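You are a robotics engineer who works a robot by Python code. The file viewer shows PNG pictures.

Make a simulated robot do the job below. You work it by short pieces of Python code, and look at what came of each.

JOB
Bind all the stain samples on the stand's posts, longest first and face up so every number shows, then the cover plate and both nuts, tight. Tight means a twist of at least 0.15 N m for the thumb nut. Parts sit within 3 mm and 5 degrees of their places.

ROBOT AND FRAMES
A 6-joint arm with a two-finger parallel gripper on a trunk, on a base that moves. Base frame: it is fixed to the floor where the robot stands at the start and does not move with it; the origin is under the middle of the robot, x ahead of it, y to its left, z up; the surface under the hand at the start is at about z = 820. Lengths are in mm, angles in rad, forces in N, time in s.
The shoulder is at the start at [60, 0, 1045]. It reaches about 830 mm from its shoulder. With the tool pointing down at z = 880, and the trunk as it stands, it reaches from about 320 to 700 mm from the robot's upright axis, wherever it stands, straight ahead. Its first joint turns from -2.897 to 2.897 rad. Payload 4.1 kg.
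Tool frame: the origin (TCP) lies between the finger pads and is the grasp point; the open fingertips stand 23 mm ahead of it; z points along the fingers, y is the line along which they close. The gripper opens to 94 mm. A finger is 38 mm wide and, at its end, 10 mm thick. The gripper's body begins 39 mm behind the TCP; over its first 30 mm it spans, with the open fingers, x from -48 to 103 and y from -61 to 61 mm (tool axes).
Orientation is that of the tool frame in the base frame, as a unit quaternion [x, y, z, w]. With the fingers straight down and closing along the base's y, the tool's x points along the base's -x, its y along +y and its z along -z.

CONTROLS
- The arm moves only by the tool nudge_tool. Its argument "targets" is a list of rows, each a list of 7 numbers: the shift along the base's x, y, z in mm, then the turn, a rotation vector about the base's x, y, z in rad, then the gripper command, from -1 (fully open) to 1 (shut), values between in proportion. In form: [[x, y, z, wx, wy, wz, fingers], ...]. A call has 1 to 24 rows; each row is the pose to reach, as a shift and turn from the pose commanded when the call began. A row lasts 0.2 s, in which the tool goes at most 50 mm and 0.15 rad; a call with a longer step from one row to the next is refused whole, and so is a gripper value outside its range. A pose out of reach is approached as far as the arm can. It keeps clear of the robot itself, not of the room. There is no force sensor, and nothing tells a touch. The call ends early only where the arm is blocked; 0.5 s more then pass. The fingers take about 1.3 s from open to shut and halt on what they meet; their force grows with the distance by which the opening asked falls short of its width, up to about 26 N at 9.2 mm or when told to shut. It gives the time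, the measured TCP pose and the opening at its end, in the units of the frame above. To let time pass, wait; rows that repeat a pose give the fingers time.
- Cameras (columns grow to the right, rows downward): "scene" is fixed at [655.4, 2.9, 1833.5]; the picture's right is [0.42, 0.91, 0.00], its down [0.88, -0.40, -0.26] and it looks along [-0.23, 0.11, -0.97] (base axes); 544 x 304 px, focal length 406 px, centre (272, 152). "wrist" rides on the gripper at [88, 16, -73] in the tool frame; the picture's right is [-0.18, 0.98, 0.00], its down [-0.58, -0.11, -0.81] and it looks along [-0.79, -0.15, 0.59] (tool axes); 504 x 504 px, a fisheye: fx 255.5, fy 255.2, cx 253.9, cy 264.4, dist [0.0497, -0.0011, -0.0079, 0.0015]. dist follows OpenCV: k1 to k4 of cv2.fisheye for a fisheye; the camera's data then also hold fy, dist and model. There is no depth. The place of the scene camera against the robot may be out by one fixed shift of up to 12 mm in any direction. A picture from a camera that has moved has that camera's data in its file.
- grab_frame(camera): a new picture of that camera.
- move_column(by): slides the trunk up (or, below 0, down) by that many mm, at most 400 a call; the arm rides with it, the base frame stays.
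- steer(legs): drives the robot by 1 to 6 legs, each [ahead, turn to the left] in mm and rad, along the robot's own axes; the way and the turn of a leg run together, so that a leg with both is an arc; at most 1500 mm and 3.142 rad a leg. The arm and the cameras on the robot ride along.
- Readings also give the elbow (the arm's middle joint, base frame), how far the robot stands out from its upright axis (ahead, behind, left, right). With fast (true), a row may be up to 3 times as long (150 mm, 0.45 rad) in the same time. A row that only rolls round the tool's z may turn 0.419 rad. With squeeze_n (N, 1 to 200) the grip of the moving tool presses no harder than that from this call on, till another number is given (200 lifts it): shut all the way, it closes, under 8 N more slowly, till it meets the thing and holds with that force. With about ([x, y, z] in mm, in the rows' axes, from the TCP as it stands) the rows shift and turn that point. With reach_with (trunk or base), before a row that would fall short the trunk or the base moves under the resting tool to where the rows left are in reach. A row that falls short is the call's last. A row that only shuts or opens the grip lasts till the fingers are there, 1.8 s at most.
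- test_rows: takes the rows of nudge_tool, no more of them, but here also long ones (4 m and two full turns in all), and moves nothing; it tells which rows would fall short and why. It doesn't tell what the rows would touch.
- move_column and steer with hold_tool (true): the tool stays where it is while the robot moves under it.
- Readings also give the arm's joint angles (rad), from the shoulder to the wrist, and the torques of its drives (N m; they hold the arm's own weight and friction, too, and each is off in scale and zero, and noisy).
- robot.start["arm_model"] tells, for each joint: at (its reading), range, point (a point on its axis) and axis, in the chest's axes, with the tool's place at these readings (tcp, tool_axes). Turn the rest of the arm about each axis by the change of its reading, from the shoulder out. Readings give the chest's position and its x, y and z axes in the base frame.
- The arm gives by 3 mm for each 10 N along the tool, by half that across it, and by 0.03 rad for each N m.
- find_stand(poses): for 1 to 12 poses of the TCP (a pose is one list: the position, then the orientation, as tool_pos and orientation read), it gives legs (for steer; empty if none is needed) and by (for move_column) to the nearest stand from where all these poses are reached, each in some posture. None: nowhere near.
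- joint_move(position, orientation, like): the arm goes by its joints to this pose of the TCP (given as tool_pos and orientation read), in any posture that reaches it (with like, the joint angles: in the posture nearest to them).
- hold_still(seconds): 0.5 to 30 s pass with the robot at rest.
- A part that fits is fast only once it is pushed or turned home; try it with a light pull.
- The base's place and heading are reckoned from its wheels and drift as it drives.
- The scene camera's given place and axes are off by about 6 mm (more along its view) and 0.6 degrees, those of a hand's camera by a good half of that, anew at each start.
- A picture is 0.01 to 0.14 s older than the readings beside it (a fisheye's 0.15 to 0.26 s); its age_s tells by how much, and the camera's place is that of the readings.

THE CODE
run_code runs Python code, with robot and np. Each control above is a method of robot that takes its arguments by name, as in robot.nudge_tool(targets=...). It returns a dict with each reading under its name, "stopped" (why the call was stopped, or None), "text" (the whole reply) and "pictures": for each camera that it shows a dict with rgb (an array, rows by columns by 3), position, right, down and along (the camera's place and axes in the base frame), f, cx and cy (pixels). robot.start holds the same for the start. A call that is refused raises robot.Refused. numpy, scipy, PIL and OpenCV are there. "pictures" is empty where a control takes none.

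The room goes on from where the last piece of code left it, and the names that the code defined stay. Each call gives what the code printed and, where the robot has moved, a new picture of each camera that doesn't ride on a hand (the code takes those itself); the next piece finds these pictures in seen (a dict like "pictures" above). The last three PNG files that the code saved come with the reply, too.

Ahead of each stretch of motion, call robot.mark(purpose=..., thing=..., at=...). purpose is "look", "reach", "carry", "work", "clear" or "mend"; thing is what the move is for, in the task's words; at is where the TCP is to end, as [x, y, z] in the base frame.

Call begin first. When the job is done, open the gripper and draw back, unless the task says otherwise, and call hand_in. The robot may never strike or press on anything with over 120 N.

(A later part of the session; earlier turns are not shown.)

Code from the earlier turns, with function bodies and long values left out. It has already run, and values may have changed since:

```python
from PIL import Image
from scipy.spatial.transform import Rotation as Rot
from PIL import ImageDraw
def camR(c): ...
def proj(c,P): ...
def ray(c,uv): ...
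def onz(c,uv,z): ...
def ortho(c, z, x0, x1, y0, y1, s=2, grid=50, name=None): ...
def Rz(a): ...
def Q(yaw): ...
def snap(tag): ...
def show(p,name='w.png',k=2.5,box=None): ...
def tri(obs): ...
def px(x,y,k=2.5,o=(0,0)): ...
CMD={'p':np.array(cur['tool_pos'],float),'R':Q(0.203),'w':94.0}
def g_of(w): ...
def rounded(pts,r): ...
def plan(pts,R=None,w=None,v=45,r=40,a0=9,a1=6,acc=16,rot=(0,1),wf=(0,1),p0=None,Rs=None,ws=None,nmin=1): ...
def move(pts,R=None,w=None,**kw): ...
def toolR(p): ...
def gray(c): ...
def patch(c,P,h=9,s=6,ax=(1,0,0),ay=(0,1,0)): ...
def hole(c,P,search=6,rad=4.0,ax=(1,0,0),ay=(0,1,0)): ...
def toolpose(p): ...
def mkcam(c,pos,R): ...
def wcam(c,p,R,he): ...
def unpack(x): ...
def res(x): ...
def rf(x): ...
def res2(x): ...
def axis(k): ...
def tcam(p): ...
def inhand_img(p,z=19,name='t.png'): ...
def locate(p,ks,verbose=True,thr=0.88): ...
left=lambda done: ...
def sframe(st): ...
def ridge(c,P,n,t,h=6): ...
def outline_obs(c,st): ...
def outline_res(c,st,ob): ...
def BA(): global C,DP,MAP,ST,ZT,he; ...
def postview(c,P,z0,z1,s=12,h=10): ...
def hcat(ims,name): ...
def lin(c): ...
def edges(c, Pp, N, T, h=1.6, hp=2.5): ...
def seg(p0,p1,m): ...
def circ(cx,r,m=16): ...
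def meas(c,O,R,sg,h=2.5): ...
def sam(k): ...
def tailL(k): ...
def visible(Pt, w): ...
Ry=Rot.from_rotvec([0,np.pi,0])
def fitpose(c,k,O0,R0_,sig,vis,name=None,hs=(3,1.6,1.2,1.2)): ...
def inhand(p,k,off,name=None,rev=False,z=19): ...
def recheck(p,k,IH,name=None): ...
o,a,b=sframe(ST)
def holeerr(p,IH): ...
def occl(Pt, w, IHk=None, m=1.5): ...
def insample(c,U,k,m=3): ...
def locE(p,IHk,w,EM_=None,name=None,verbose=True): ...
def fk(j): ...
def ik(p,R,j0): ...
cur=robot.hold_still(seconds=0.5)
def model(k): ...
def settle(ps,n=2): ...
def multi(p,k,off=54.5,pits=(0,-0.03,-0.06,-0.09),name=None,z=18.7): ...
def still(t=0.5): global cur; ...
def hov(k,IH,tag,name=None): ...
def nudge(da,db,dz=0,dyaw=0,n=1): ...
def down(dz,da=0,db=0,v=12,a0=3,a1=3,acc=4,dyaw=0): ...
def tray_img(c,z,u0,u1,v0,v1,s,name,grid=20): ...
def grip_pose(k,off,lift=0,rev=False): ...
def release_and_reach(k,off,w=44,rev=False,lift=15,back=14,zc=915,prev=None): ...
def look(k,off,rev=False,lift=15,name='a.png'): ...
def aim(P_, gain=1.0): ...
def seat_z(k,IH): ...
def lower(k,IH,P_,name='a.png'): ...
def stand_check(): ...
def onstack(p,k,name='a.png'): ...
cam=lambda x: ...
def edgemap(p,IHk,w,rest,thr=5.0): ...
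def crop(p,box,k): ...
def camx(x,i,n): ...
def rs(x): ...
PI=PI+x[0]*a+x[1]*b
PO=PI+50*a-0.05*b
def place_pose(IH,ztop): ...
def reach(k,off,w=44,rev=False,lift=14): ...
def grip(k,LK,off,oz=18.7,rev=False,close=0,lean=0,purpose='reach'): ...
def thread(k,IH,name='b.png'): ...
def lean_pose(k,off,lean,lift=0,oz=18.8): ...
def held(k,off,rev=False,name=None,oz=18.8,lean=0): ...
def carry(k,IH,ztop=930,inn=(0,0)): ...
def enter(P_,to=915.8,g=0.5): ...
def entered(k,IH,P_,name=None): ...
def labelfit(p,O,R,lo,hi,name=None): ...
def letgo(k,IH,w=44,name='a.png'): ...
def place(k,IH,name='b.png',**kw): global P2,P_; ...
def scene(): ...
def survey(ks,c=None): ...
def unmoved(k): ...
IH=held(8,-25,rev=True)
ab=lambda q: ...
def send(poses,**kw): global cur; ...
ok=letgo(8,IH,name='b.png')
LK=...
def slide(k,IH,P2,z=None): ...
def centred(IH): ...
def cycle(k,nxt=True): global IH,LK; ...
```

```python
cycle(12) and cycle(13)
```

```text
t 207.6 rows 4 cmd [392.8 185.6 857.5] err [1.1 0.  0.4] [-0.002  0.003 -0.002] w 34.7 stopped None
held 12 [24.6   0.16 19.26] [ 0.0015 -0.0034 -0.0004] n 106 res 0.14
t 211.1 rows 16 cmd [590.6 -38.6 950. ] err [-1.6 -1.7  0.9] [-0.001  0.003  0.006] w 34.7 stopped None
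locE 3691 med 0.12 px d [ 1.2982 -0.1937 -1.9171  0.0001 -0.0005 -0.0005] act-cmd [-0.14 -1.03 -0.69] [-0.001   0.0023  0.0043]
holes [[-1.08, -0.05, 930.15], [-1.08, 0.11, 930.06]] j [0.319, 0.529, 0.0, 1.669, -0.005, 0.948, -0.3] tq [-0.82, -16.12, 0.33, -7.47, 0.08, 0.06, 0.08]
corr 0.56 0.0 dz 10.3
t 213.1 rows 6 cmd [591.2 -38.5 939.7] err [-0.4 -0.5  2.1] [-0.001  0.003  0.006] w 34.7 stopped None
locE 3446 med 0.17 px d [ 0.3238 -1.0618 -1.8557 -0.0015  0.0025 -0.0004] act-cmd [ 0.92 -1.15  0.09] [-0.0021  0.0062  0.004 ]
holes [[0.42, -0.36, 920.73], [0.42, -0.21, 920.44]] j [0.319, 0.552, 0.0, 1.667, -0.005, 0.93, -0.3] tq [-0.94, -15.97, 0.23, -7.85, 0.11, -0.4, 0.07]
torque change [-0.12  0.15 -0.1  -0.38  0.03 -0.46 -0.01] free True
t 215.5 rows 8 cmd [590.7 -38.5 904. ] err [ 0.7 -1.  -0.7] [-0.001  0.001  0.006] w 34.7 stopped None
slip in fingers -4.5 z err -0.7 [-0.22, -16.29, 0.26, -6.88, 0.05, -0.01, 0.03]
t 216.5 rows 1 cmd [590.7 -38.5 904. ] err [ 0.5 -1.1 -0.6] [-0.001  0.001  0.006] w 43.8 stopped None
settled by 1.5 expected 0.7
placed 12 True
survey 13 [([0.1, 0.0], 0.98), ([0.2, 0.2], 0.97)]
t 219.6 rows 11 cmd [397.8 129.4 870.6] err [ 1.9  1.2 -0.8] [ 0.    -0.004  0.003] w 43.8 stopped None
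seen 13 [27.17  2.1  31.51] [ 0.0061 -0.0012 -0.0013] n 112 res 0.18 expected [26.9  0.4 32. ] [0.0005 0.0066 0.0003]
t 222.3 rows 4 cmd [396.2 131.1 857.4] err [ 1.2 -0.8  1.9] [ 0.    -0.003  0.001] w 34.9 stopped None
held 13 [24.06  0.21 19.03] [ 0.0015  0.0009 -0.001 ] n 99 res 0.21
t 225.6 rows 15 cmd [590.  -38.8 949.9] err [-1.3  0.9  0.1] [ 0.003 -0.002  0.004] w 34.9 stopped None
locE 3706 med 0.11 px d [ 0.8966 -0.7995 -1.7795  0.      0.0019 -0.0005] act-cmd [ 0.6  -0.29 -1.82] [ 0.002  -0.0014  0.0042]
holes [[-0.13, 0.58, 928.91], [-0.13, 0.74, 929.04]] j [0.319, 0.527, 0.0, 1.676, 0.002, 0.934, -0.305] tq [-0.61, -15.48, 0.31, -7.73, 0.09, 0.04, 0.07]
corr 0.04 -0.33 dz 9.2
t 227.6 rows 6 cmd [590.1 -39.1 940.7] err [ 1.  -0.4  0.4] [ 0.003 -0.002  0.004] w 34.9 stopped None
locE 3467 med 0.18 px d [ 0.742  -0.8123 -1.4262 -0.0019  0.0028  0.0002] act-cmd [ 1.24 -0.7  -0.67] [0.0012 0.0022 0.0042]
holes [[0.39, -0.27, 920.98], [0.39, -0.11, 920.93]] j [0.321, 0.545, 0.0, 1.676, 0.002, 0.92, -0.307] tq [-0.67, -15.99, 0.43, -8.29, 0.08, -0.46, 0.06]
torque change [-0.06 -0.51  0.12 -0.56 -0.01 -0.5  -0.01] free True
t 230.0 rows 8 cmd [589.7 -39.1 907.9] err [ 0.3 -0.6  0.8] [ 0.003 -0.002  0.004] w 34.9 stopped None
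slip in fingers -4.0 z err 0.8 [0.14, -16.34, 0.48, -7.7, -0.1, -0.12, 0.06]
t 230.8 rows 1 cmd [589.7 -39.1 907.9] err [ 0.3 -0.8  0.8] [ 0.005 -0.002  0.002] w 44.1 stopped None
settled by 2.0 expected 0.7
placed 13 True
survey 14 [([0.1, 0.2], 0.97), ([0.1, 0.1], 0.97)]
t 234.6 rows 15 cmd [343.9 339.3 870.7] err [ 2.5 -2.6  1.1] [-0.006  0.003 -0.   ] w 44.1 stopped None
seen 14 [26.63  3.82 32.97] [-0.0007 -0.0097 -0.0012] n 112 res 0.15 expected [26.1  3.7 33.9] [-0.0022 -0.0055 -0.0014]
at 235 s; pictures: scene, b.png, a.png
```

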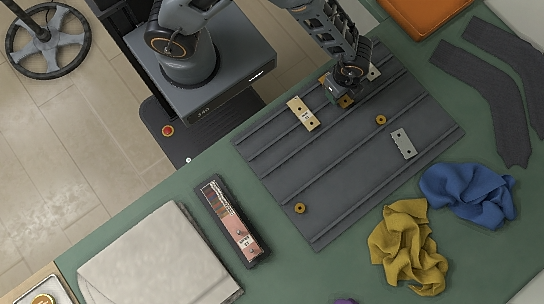

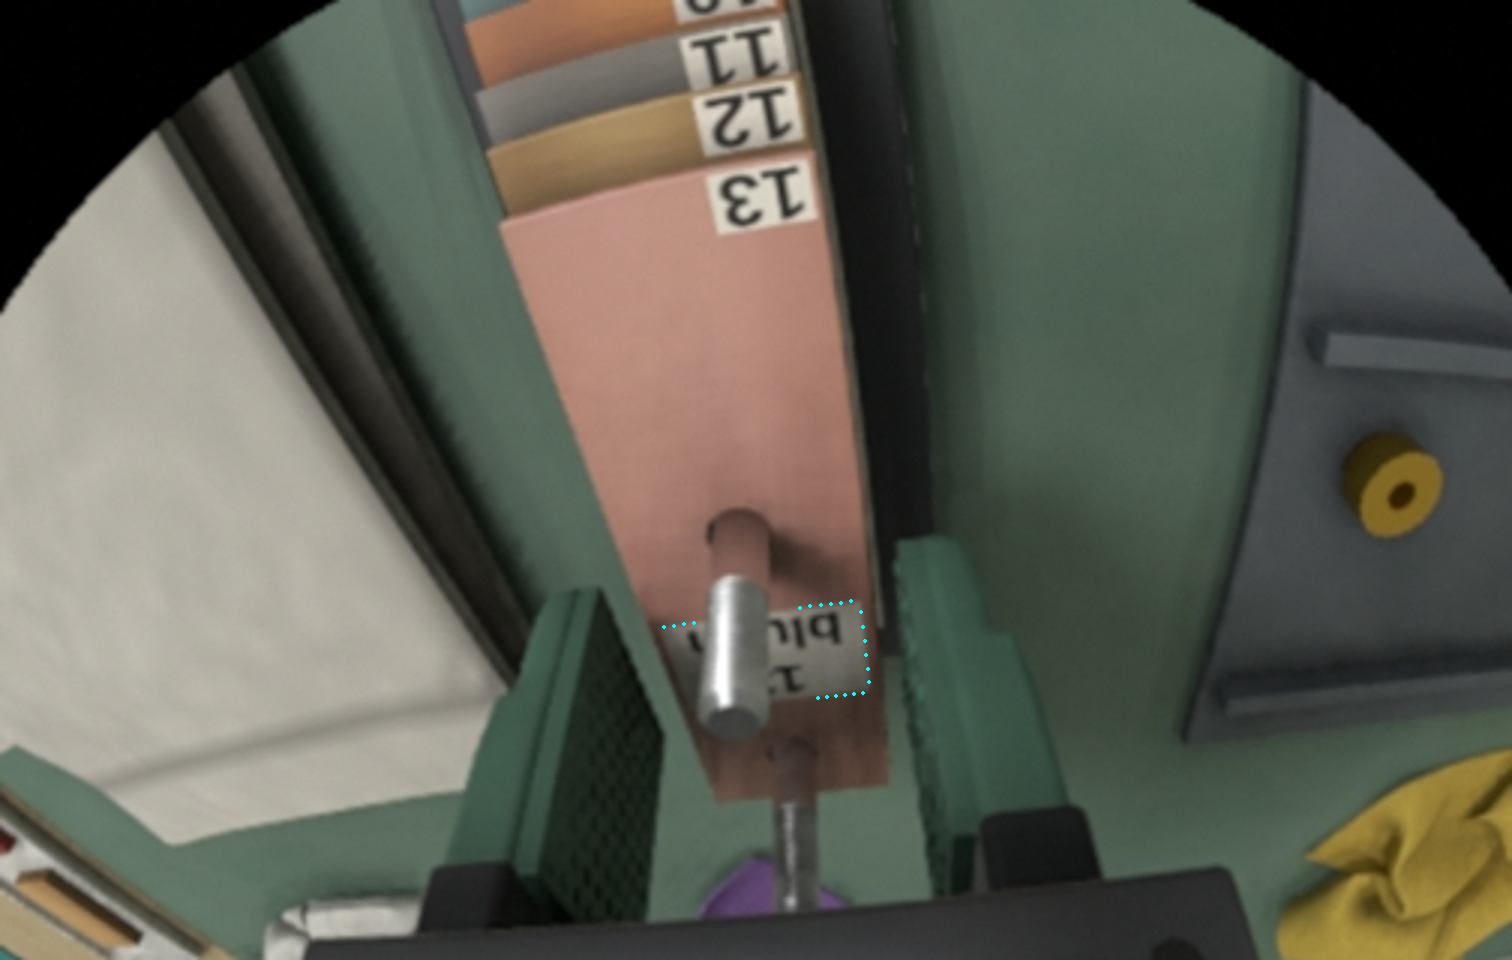

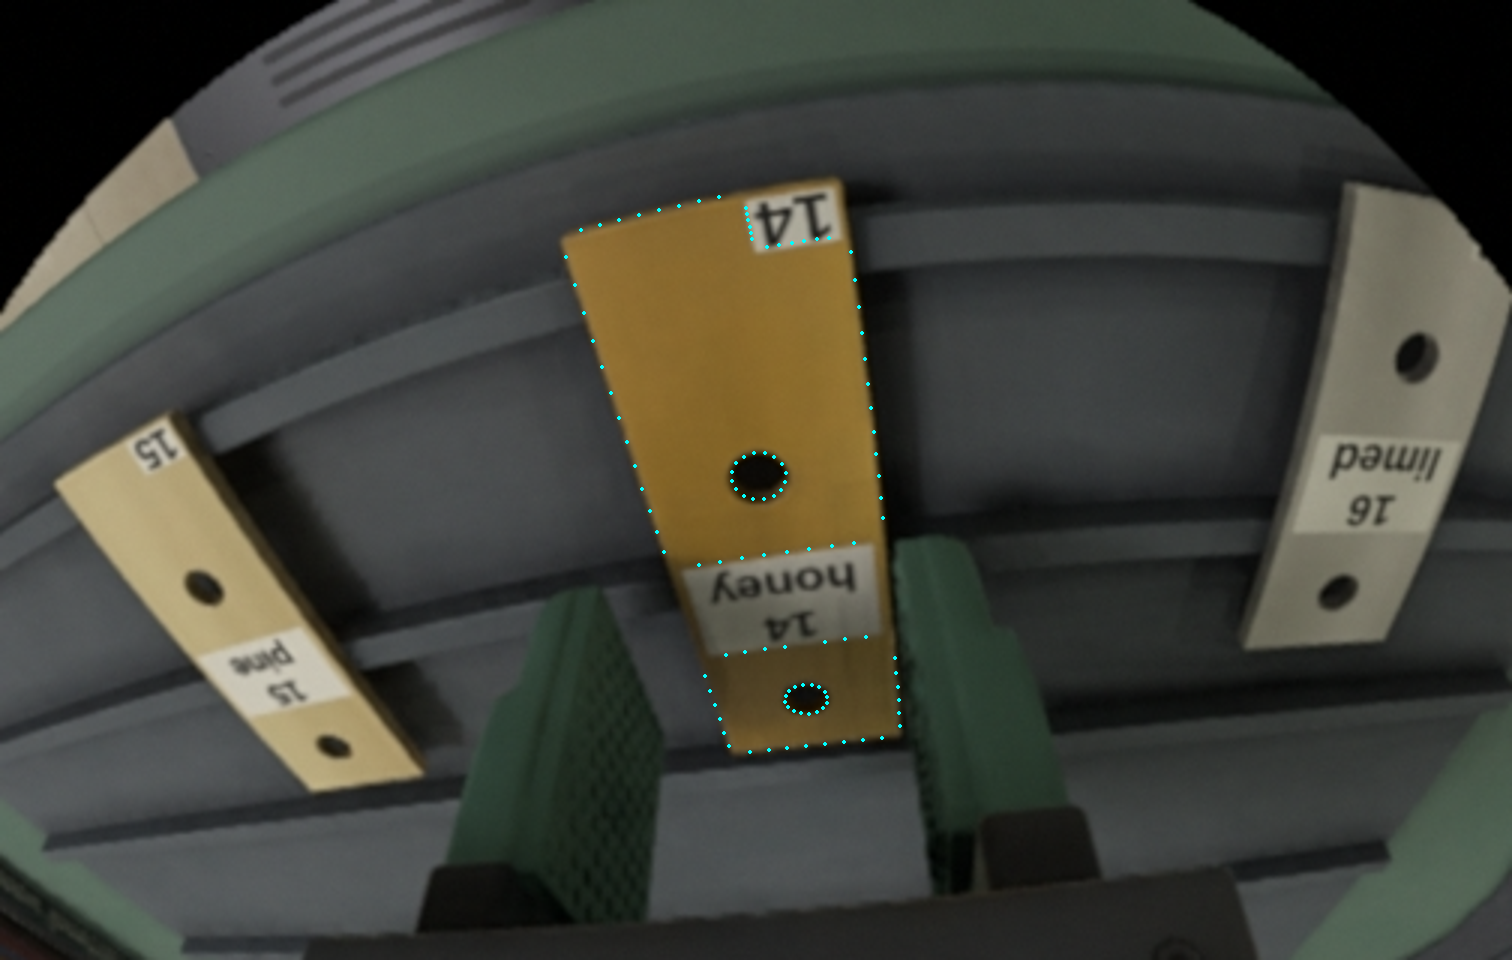

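```python
PI0,PO0=PI.copy(),PO.copy(); PI=PI0-0.4*a; PO=PO0-0.4*a
cycle(14) and cycle(15)
```

```text
t 237.1 rows 4 cmd [342.5 341.1 856.9] err [ 1.2 -1.2  1.7] [ 0.002 -0.003  0.006] w 35.1 stopped None
held 14 [24.48  0.24 19.18] [0.0004 0.0038 0.    ] n 99 res 0.24
t 241.3 rows 19 cmd [590.  -38.8 950.1] err [0.8 0.2 1. ] [-0.001 -0.001 -0.002] w 35.1 stopped None
locE 3757 med 0.10 px d [ 0.472  -0.646  -1.7305 -0.0009  0.0013  0.0008] act-cmd [ 1.22 -0.78 -0.99] [-0.002   0.0006 -0.002 ]
holes [[0.34, 0.08, 929.81], [0.34, -0.07, 929.8]] j [0.319, 0.527, 0.0, 1.674, -0.003, 0.935, -0.295] tq [-0.77, -16.11, 0.78, -7.47, 0.07, -0.01, 0.09]
corr -0.17 0.03 dz 10.0
t 243.3 rows 6 cmd [589.8 -38.8 940.1] err [ 1.4 -1.1 -0.3] [-0.001 -0.001 -0.002] w 35.1 stopped None
locE 3483 med 0.22 px d [ 0.4062 -0.0483 -1.1021 -0.0019  0.0041  0.0013] act-cmd [ 1.85 -1.43 -1.18] [-0.0034  0.0031 -0.0018]
holes [[0.61, -0.68, 919.68], [0.61, -0.82, 919.54]] j [0.321, 0.545, 0.0, 1.679, -0.002, 0.913, -0.297] tq [-0.61, -16.01, 0.33, -7.6, 0.03, 0.06, 0.04]
torque change [ 0.16  0.1  -0.45 -0.13 -0.04  0.07 -0.05] free True
t 245.5 rows 7 cmd [589.2 -38.4 912.1] err [ 1.5  0.2 -1.1] [-0.003  0.002 -0.002] w 35.1 stopped None
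slip in fingers -1.0 z err -1.1 [-0.43, -15.19, 0.4, -7.07, 0.2, 0.11, 0.1]
t 246.3 rows 1 cmd [589.2 -38.4 912.1] err [ 1.4  0.2 -1.1] [-0.003  0.002 -0.002] w 43.9 stopped None
settled by 0.5 expected 0.7
placed 14 True
survey 15 [([0.1, -0.0], 0.98), ([0.3, -0.0], 0.98)]
t 249.8 rows 13 cmd [361.7 231.  870.7] err [-2.6  1.2 -1.4] [-0.     0.002 -0.001] w 43.9 stopped None
seen 15 [23.06 -0.72 30.75] [ 0.0027 -0.0066 -0.0025] n 103 res 0.20 expected [22.4 -1.5 31.8] [-0.0004  0.     -0.0023]
t 252.2 rows 4 cmd [362.4 231.3 858.1] err [-1.3 -0.3 -0.3] [0.001 0.003 0.003] w 34.7 stopped None
held 15 [24.53  0.21 19.22] [ 0.0026 -0.0034 -0.0018] n 93 res 0.19
t 256.0 rows 17 cmd [590.2 -38.7 949.9] err [ 0.9 -1.8  1. ] [-0.    -0.004  0.002] w 34.7 stopped None
locE 3738 med 0.12 px d [ 0.2619 -0.3208 -1.9415  0.0008  0.001  -0.0008] act-cmd [ 0.74 -1.79 -0.82] [ 0.0006 -0.0037 -0.001 ]
holes [[-0.23, -0.82, 929.87], [-0.23, -0.92, 930.1]] j [0.321, 0.527, 0.0, 1.672, -0.002, 0.941, -0.3] tq [-0.57, -15.54, 0.5, -7.46, 0.09, 0.09, 0.06]
corr 0.07 0.44 dz 10.2
t 257.9 rows 6 cmd [590.1 -38.3 939.8] err [ 0.4 -1.7  0.5] [-0.    -0.004  0.002] w 34.7 stopped None
locE 3459 med 0.22 px d [ 0.9382  0.6452 -1.6031 -0.0004  0.0023 -0.0015] act-cmd [ 1.14 -1.12 -1.15] [-0.0007 -0.0012 -0.0008]
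holes [[0.31, 0.19, 919.42], [0.31, 0.1, 919.51]] j [0.319, 0.546, 0.0, 1.679, -0.002, 0.915, -0.298] tq [-0.73, -16.01, 0.39, -7.53, 0.06, 0.06, 0.07]
torque change [-0.16 -0.47 -0.11 -0.07 -0.03 -0.03  0.01] free True
t 259.9 rows 6 cmd [589.8 -38.4 915.9] err [1.2 0.8 0.3] [-0.    -0.004  0.002] w 34.7 stopped None
slip in fingers -0.5 z err 0.3 [-0.79, -16.04, 0.31, -7.05, 0.07, -0.04, 0.01]
t 260.9 rows 1 cmd [589.8 -38.4 915.9] err [1.1 0.9 0.3] [-0.    -0.004  0.002] w 43.7 stopped None
settled by 1.5 expected 0.7
placed 15 True
survey 16 [([0.3, 0.2], 0.97), ([-0.0, 0.0], 0.97)]
t 265.2 rows 17 cmd [305.3 441.7 870.7] err [0.8 0.7 0.4] [-0.004 -0.004  0.002] w 43.7 stopped None
seen 16 [26.69 -0.04 31.84] [-0.0078 -0.0035  0.0011] n 98 res 0.22 expected [26.  -0.1 32.4] [-0.0037  0.0021  0.0016]
at 266 s; pictures: scene, b.png, a.png
```

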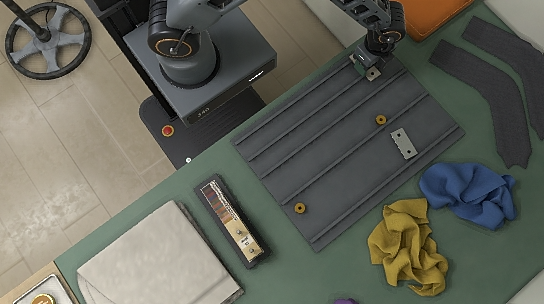

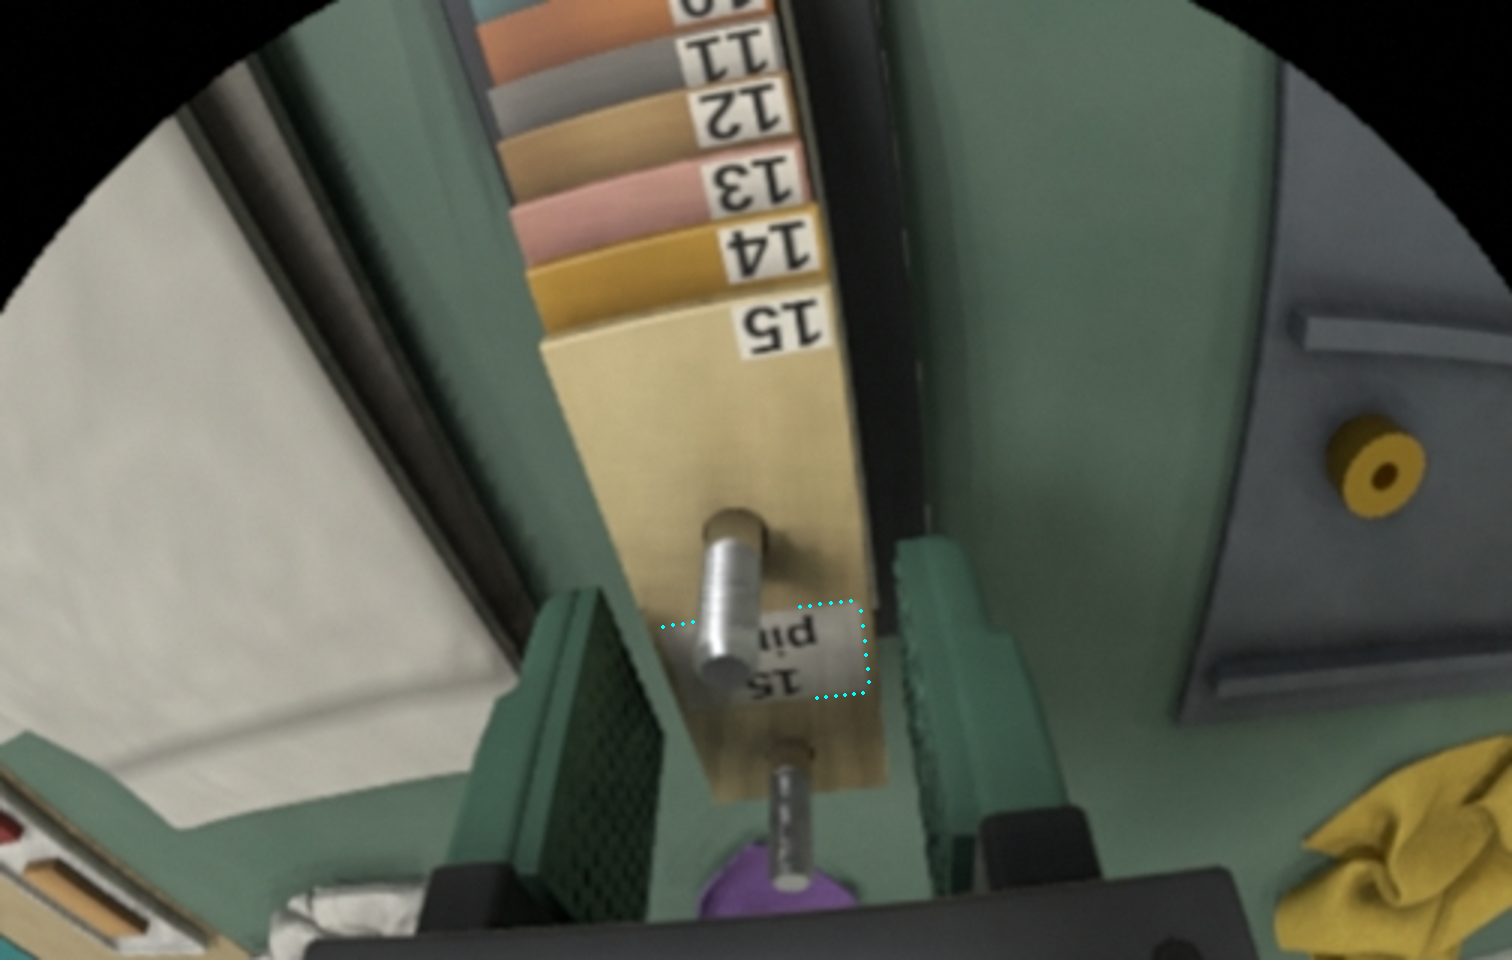

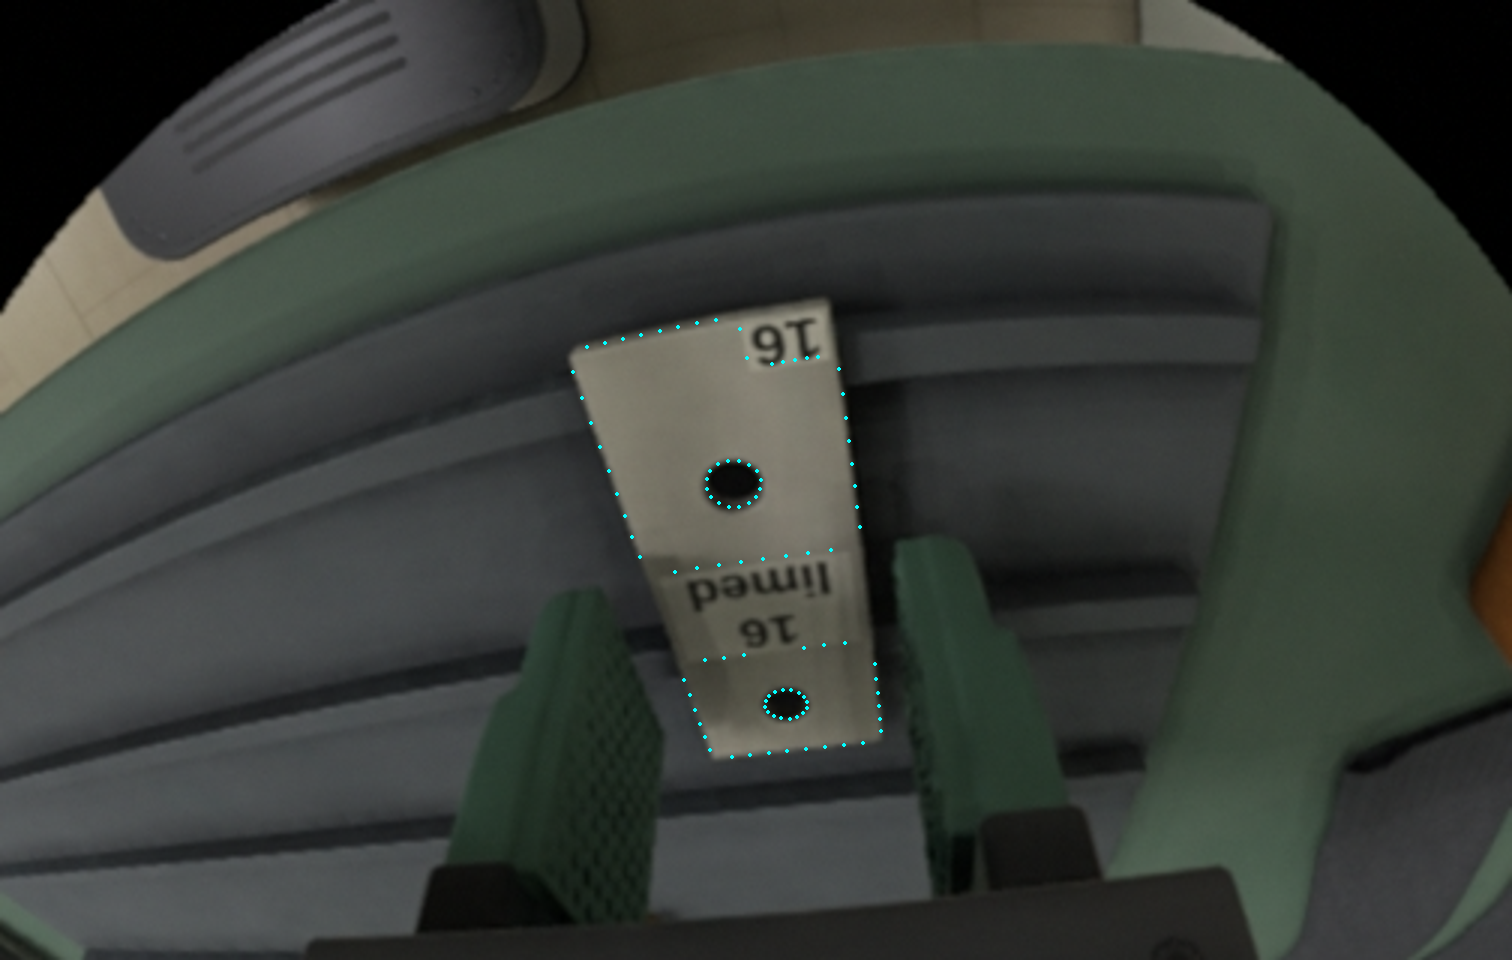

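```python
KC=[16]
def labelfit(p,O,R,lo,hi,name=None):
    c=tcam(p); L=tailL(KC[0]); S_=[seg((64,7),(64,15),6),seg((-L,-15),(-L,3),6),seg((64,-15),(64,-9),4)]
    Pp,N,T=[np.concatenate(v) for v in zip(*S_)]; best=None; dn=-R.apply([0,0,1])
    for dz in np.arange(lo,hi,0.5):
        Pw=O+dn*dz+R.apply(Pp); U,n,st=edges(c,Pw,R.apply(N),R.apply(T),0,2.2); e=np.abs(((proj(c,Pw)-U)*n).sum(1)); sc=(st*np.exp(-e**2/1.0))[:12].sum()
        if best is None or sc>best[0]: best=(sc,dz,Pw)
    if name:
        I=Image.fromarray(p['rgb'][:320]).resize((1512,960),Image.BICUBIC); d=ImageDraw.Draw(I)
        for u in (proj(c,best[2])+.5)*3: d.ellipse([u[0]-1.5,u[1]-1.5,u[0]+1.5,u[1]+1.5],fill='cyan')
        I.save(name)
    return best[1]
cycle(16)
```

```text
t 267.7 rows 4 cmd [304.2 441.6 857.3] err [0.6 0.3 2.4] [-0.    -0.002  0.005] w 35.2 stopped None
held 16 [24.33  0.25 18.66] [-0.0006 -0.0117 -0.0055] n 74 res 0.21
t 272.5 rows 22 cmd [590.1 -38.7 949.2] err [ 0.1 -0.9  0.2] [-0.004  0.001 -0.   ] w 35.2 stopped None
locE 3608 med 0.12 px d [ 1.1845 -0.4792 -1.0018  0.0002  0.0009 -0.0002] act-cmd [ 1.1  -1.32 -1.2 ] [-0.0036  0.0031 -0.0012]
holes [[0.06, -0.47, 929.67], [0.06, -0.58, 929.52]] j [0.318, 0.538, 0.0, 1.66, -0.01, 0.956, -0.29] tq [-0.57, -15.8, 0.62, -7.62, 0.07, 0.06, 0.05]
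corr -0.0 0.3 dz 9.8
t 274.5 rows 6 cmd [590.1 -38.4 939.4] err [ 0.  -0.2  0.7] [-0.004  0.001 -0.   ] w 35.2 stopped None
locE 3381 med 0.20 px d [ 0.9772 -0.8167 -0.9879 -0.001   0.0031 -0.0006] act-cmd [ 0.49 -1.1  -0.49] [-0.0047  0.0047 -0.0012]
holes [[-0.52, 0.14, 920.63], [-0.53, 0.03, 920.4]] j [0.318, 0.55, 0.0, 1.672, -0.01, 0.932, -0.29] tq [-0.53, -15.73, 0.57, -7.44, 0.04, 0.07, 0.09]
torque change [ 0.04  0.07 -0.05  0.18 -0.03  0.01  0.04] free True
t 276.4 rows 6 cmd [590.2 -38.5 919.9] err [-0.4 -0.6  5.3] [-0.006 -0.001 -0.   ] w 35.2 stopped None
slip in fingers -3.0 z err 5.3 [-2.0, -11.33, 0.46, -5.51, 0.36, -0.26, 0.09]
placed 16 False
at 276 s; pictures: scene, b.png
```

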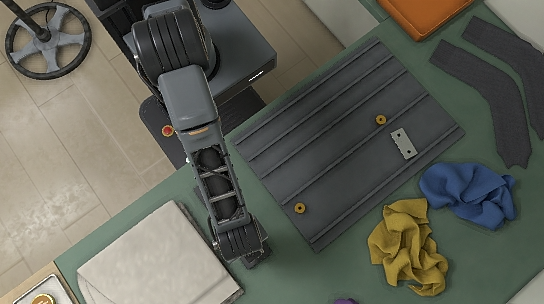

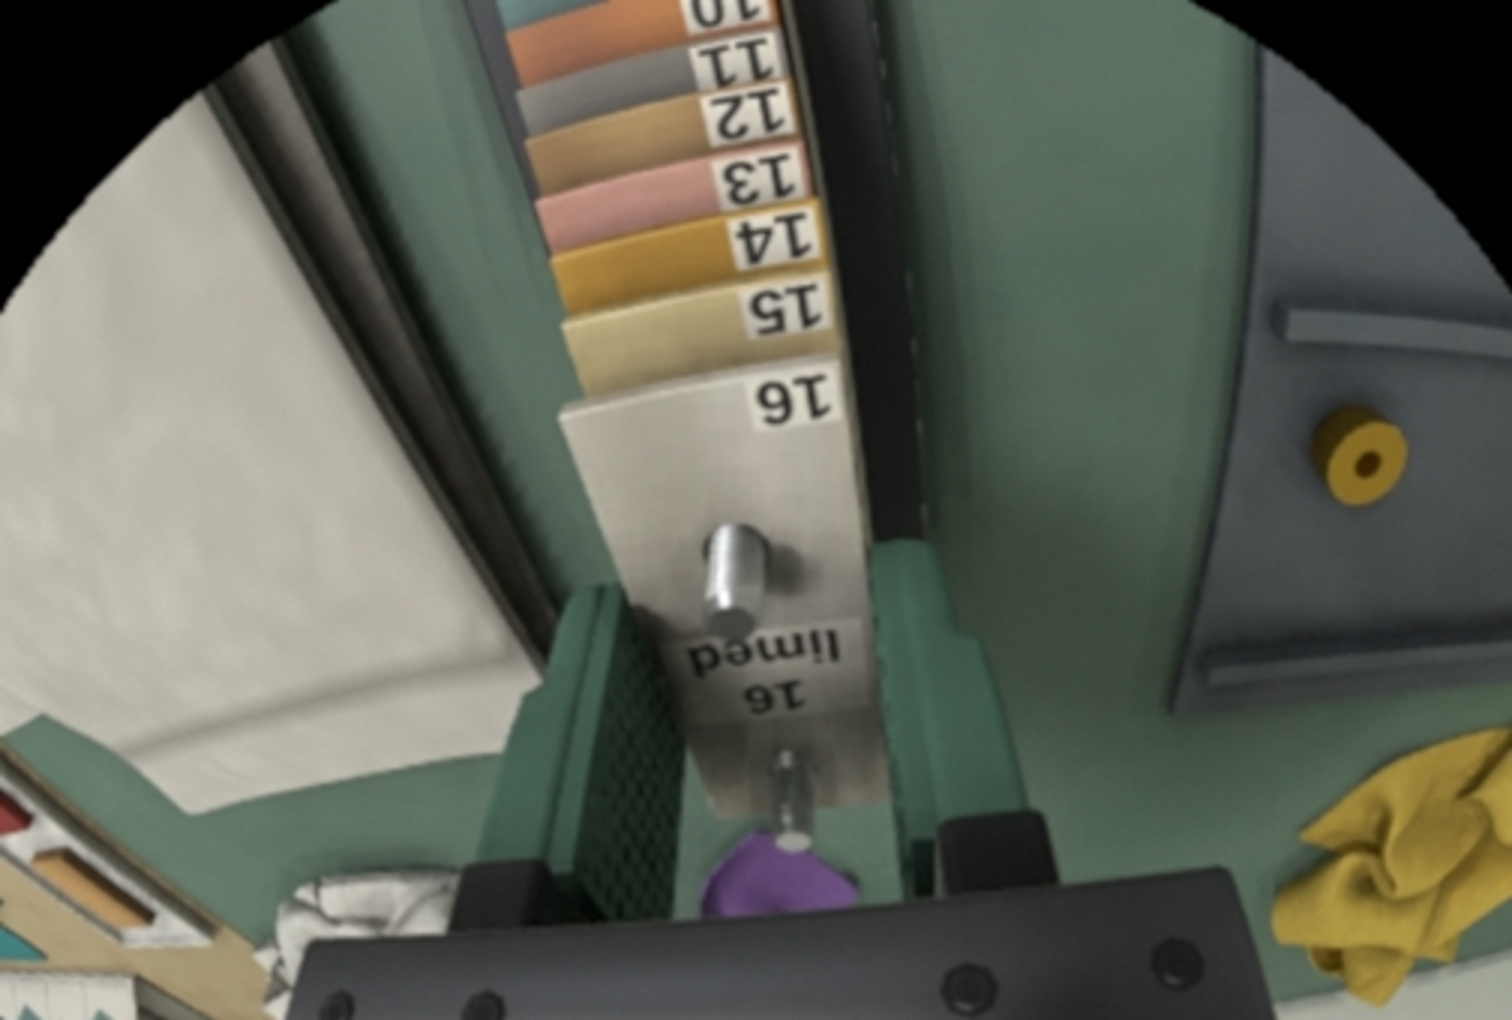

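```python
P2=hov(16,IH,'stuck16'); r=fitpose(tcam(P2),16,IH[0]-[0,0,3],IH[1],np.array([.7,.4,2,.03,.03,.004]),lambda P:visible(P,36),'a.png',hs=(2,1.2,1.2)); print(r[0].round(2),(r[1]*Ry.inv()).as_rotvec().round(3),r[3]); print(holeerr(P2,r[:2])); show(P2,'b.png',8,(200,150,310,295))
```

```text
locE 2973 med 0.42 px d [ 1.4241 -0.3492 -1.4604 -0.0023  0.0063 -0.0003] act-cmd [ 0.61 -1.1   4.15] [-0.0082  0.005  -0.0013]
holes [[-0.31, 0.01, 905.8], [-0.31, -0.1, 905.52]] j [0.316, 0.578, 0.0, 1.679, -0.012, 0.895, -0.286] tq [-1.87, -12.09, 0.43, -5.42, 0.36, -0.24, 0.09]
[23.23  0.58 18.64] [ 0.025 -0.081 -0.029] 0.28775756109917244
[[  0.79   0.36 905.79]
 [  0.67   1.79 908.95]]
at 277 s; pictures: scene, a.png, b.png
```

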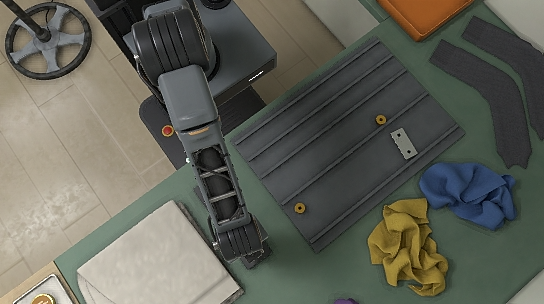

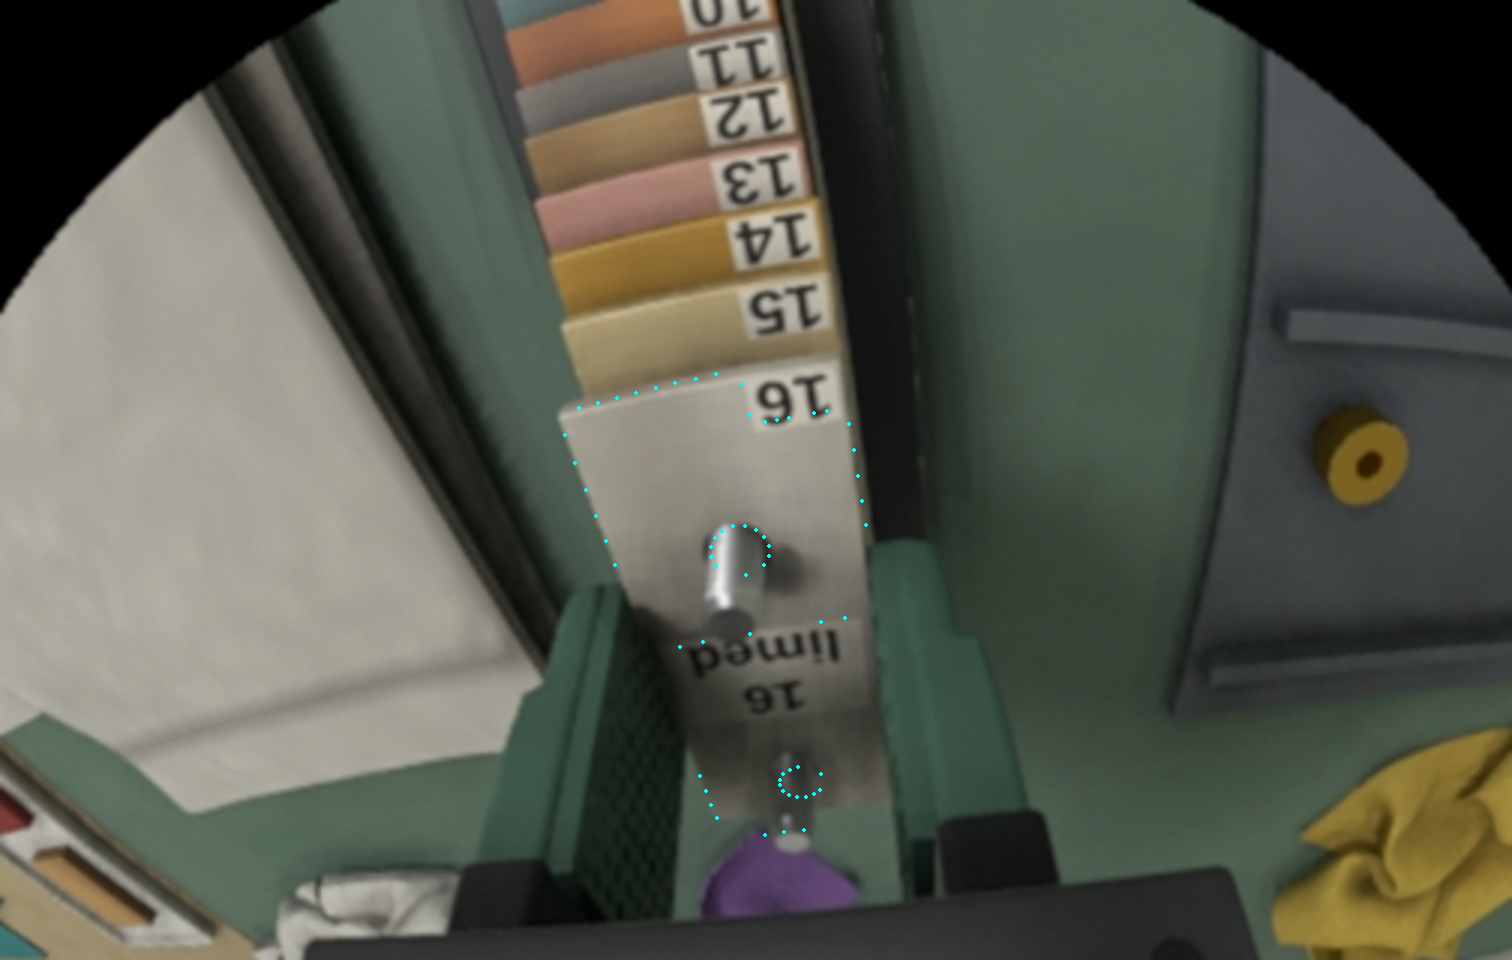

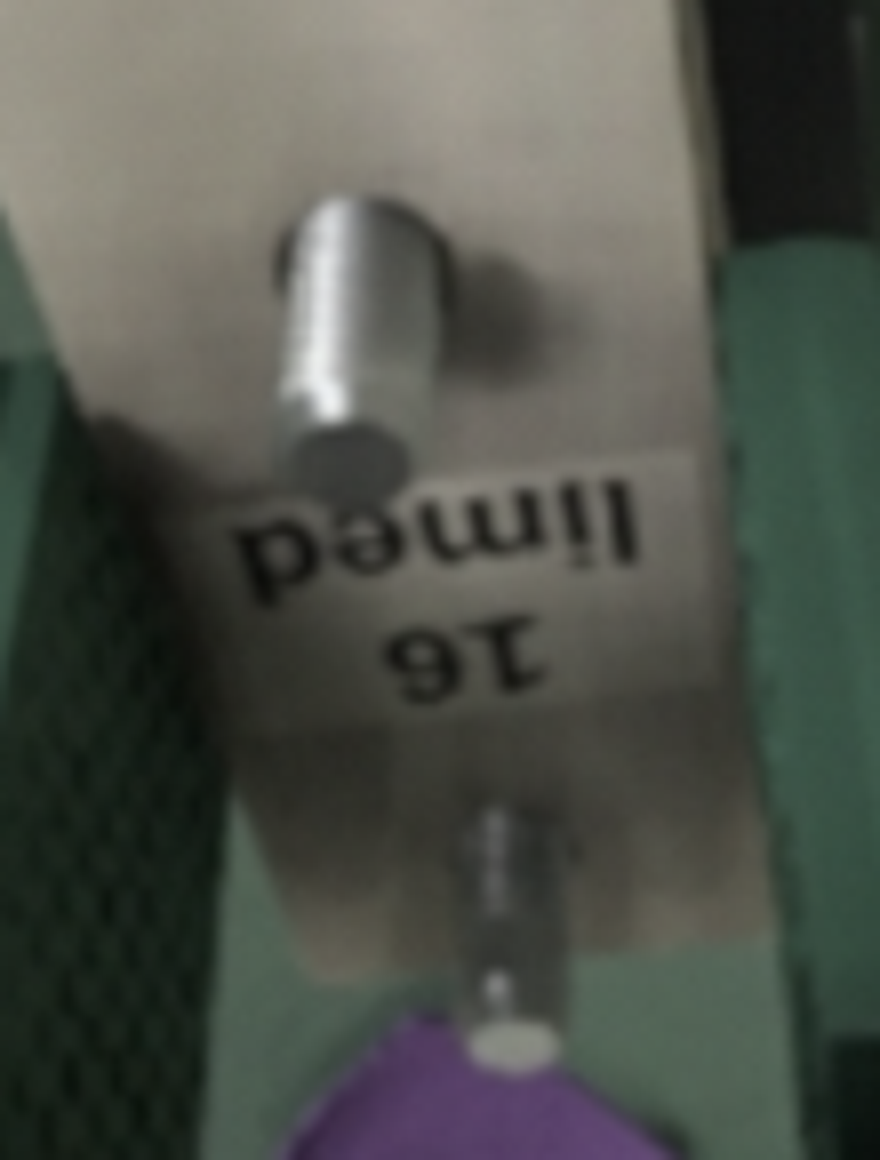

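```python
p0=CMD['p'].copy(); robot.mark(purpose='mend',thing='stain sample 16',at=(p0-0.7*b).tolist())
send([(p0+[0,0,z]-s_*b,CMD['R'],0) for z,s_ in((3.5,.2),(6.5,.6),(6.5,.7),(5,.7),(3,.7),(1.5,.7),(0,.7))])
still(); p=snap('low16b'); print(cur['tool_pos'],cur['joint torques'],labelfit(p,IH[0],IH[1],-10,4,'a.png'))
```

```text
t 278.4 rows 7 cmd [590.3 -39.2 919.9] err [-0.4 -0.4  5.3] [-0.004  0.001 -0.002] w 35.2 stopped None
[589.9, -39.5, 925.2] [-1.62, -12.28, 0.43, -5.8, 0.37, -0.4, 0.07] -3.0
at 279 s; pictures: scene, a.png
```

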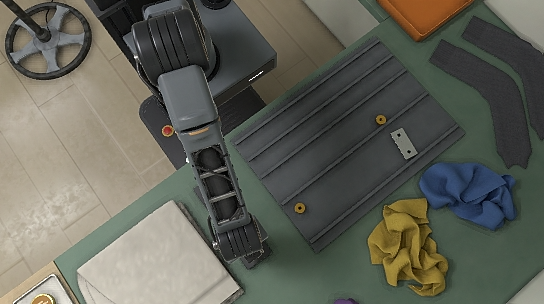

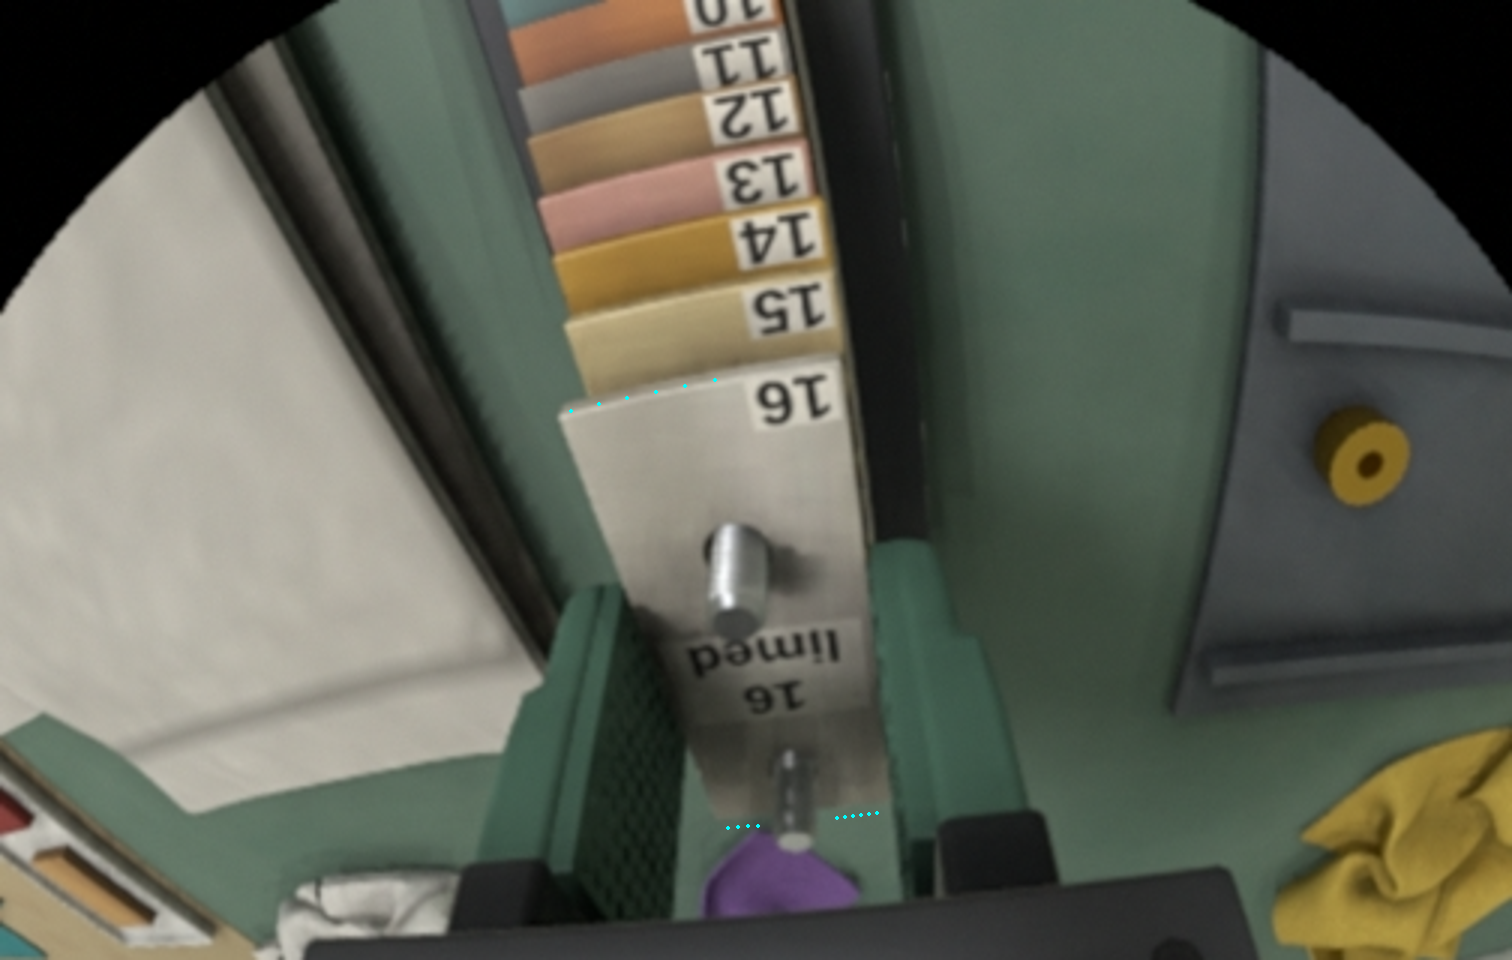

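```python
print(CMD['p'],CMD['w'])
print({k:v for k,v in cur.items() if k not in('pictures','text')})
import inspect
p=snap('c16a')
print(a,b,PI,PO,PI0,PO0,IH)
```

```text
[590.30830828 -39.16453354 919.89203876] 0
{'stopped': None, 'clock': 278.9, 'tool_pos': [589.9, -39.5, 925.2], 'orientation': [-0.09, 0.996, -0.004, -0.005], 'gripper_width': 35.2, 'joint angles': [0.318, 0.578, 0.0, 1.677, -0.012, 0.897, -0.288], 'joint torques': [-1.62, -12.28, 0.43, -5.8, 0.37, -0.4, 0.07], 'elbow': [312.1, -7.2, 1289.5], 'trunk travel left (down, up)': [-475.0, 115.0], 'robot x, y, heading': [50.8, 5.8, 0.203], 'stands out': [572.0, 261.0, 289.0, 268.0], 'chest position': [52.2, 5.5, 1045.1], 'chest axes': [[0.9795, 0.2015, 0.0008], [-0.2015, 0.9795, -0.0001], [-0.0008, -0.0001, 1.0]]}
[0.98308396 0.18315547 0.        ] [-0.18315547  0.98308396  0.        ] [566.83855114 -43.90952108 836.09203876] [616.00190691 -34.80090158 836.09203876] [567.23178473 -43.83625889 836.09203876] [616.3951405  -34.72763939 836.09203876] (array([24.331636  ,  0.22      , 18.66147769]), Rotation.from_matrix(array([[-0.99993109, -0.00049999,  0.01172849],
                            [-0.00049999,  0.99999988,  0.00000293],
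                            [-0.01172849, -0.00000293, -0.99993122]])))
at 279 s; pictures: none, as the robot has not moved
```

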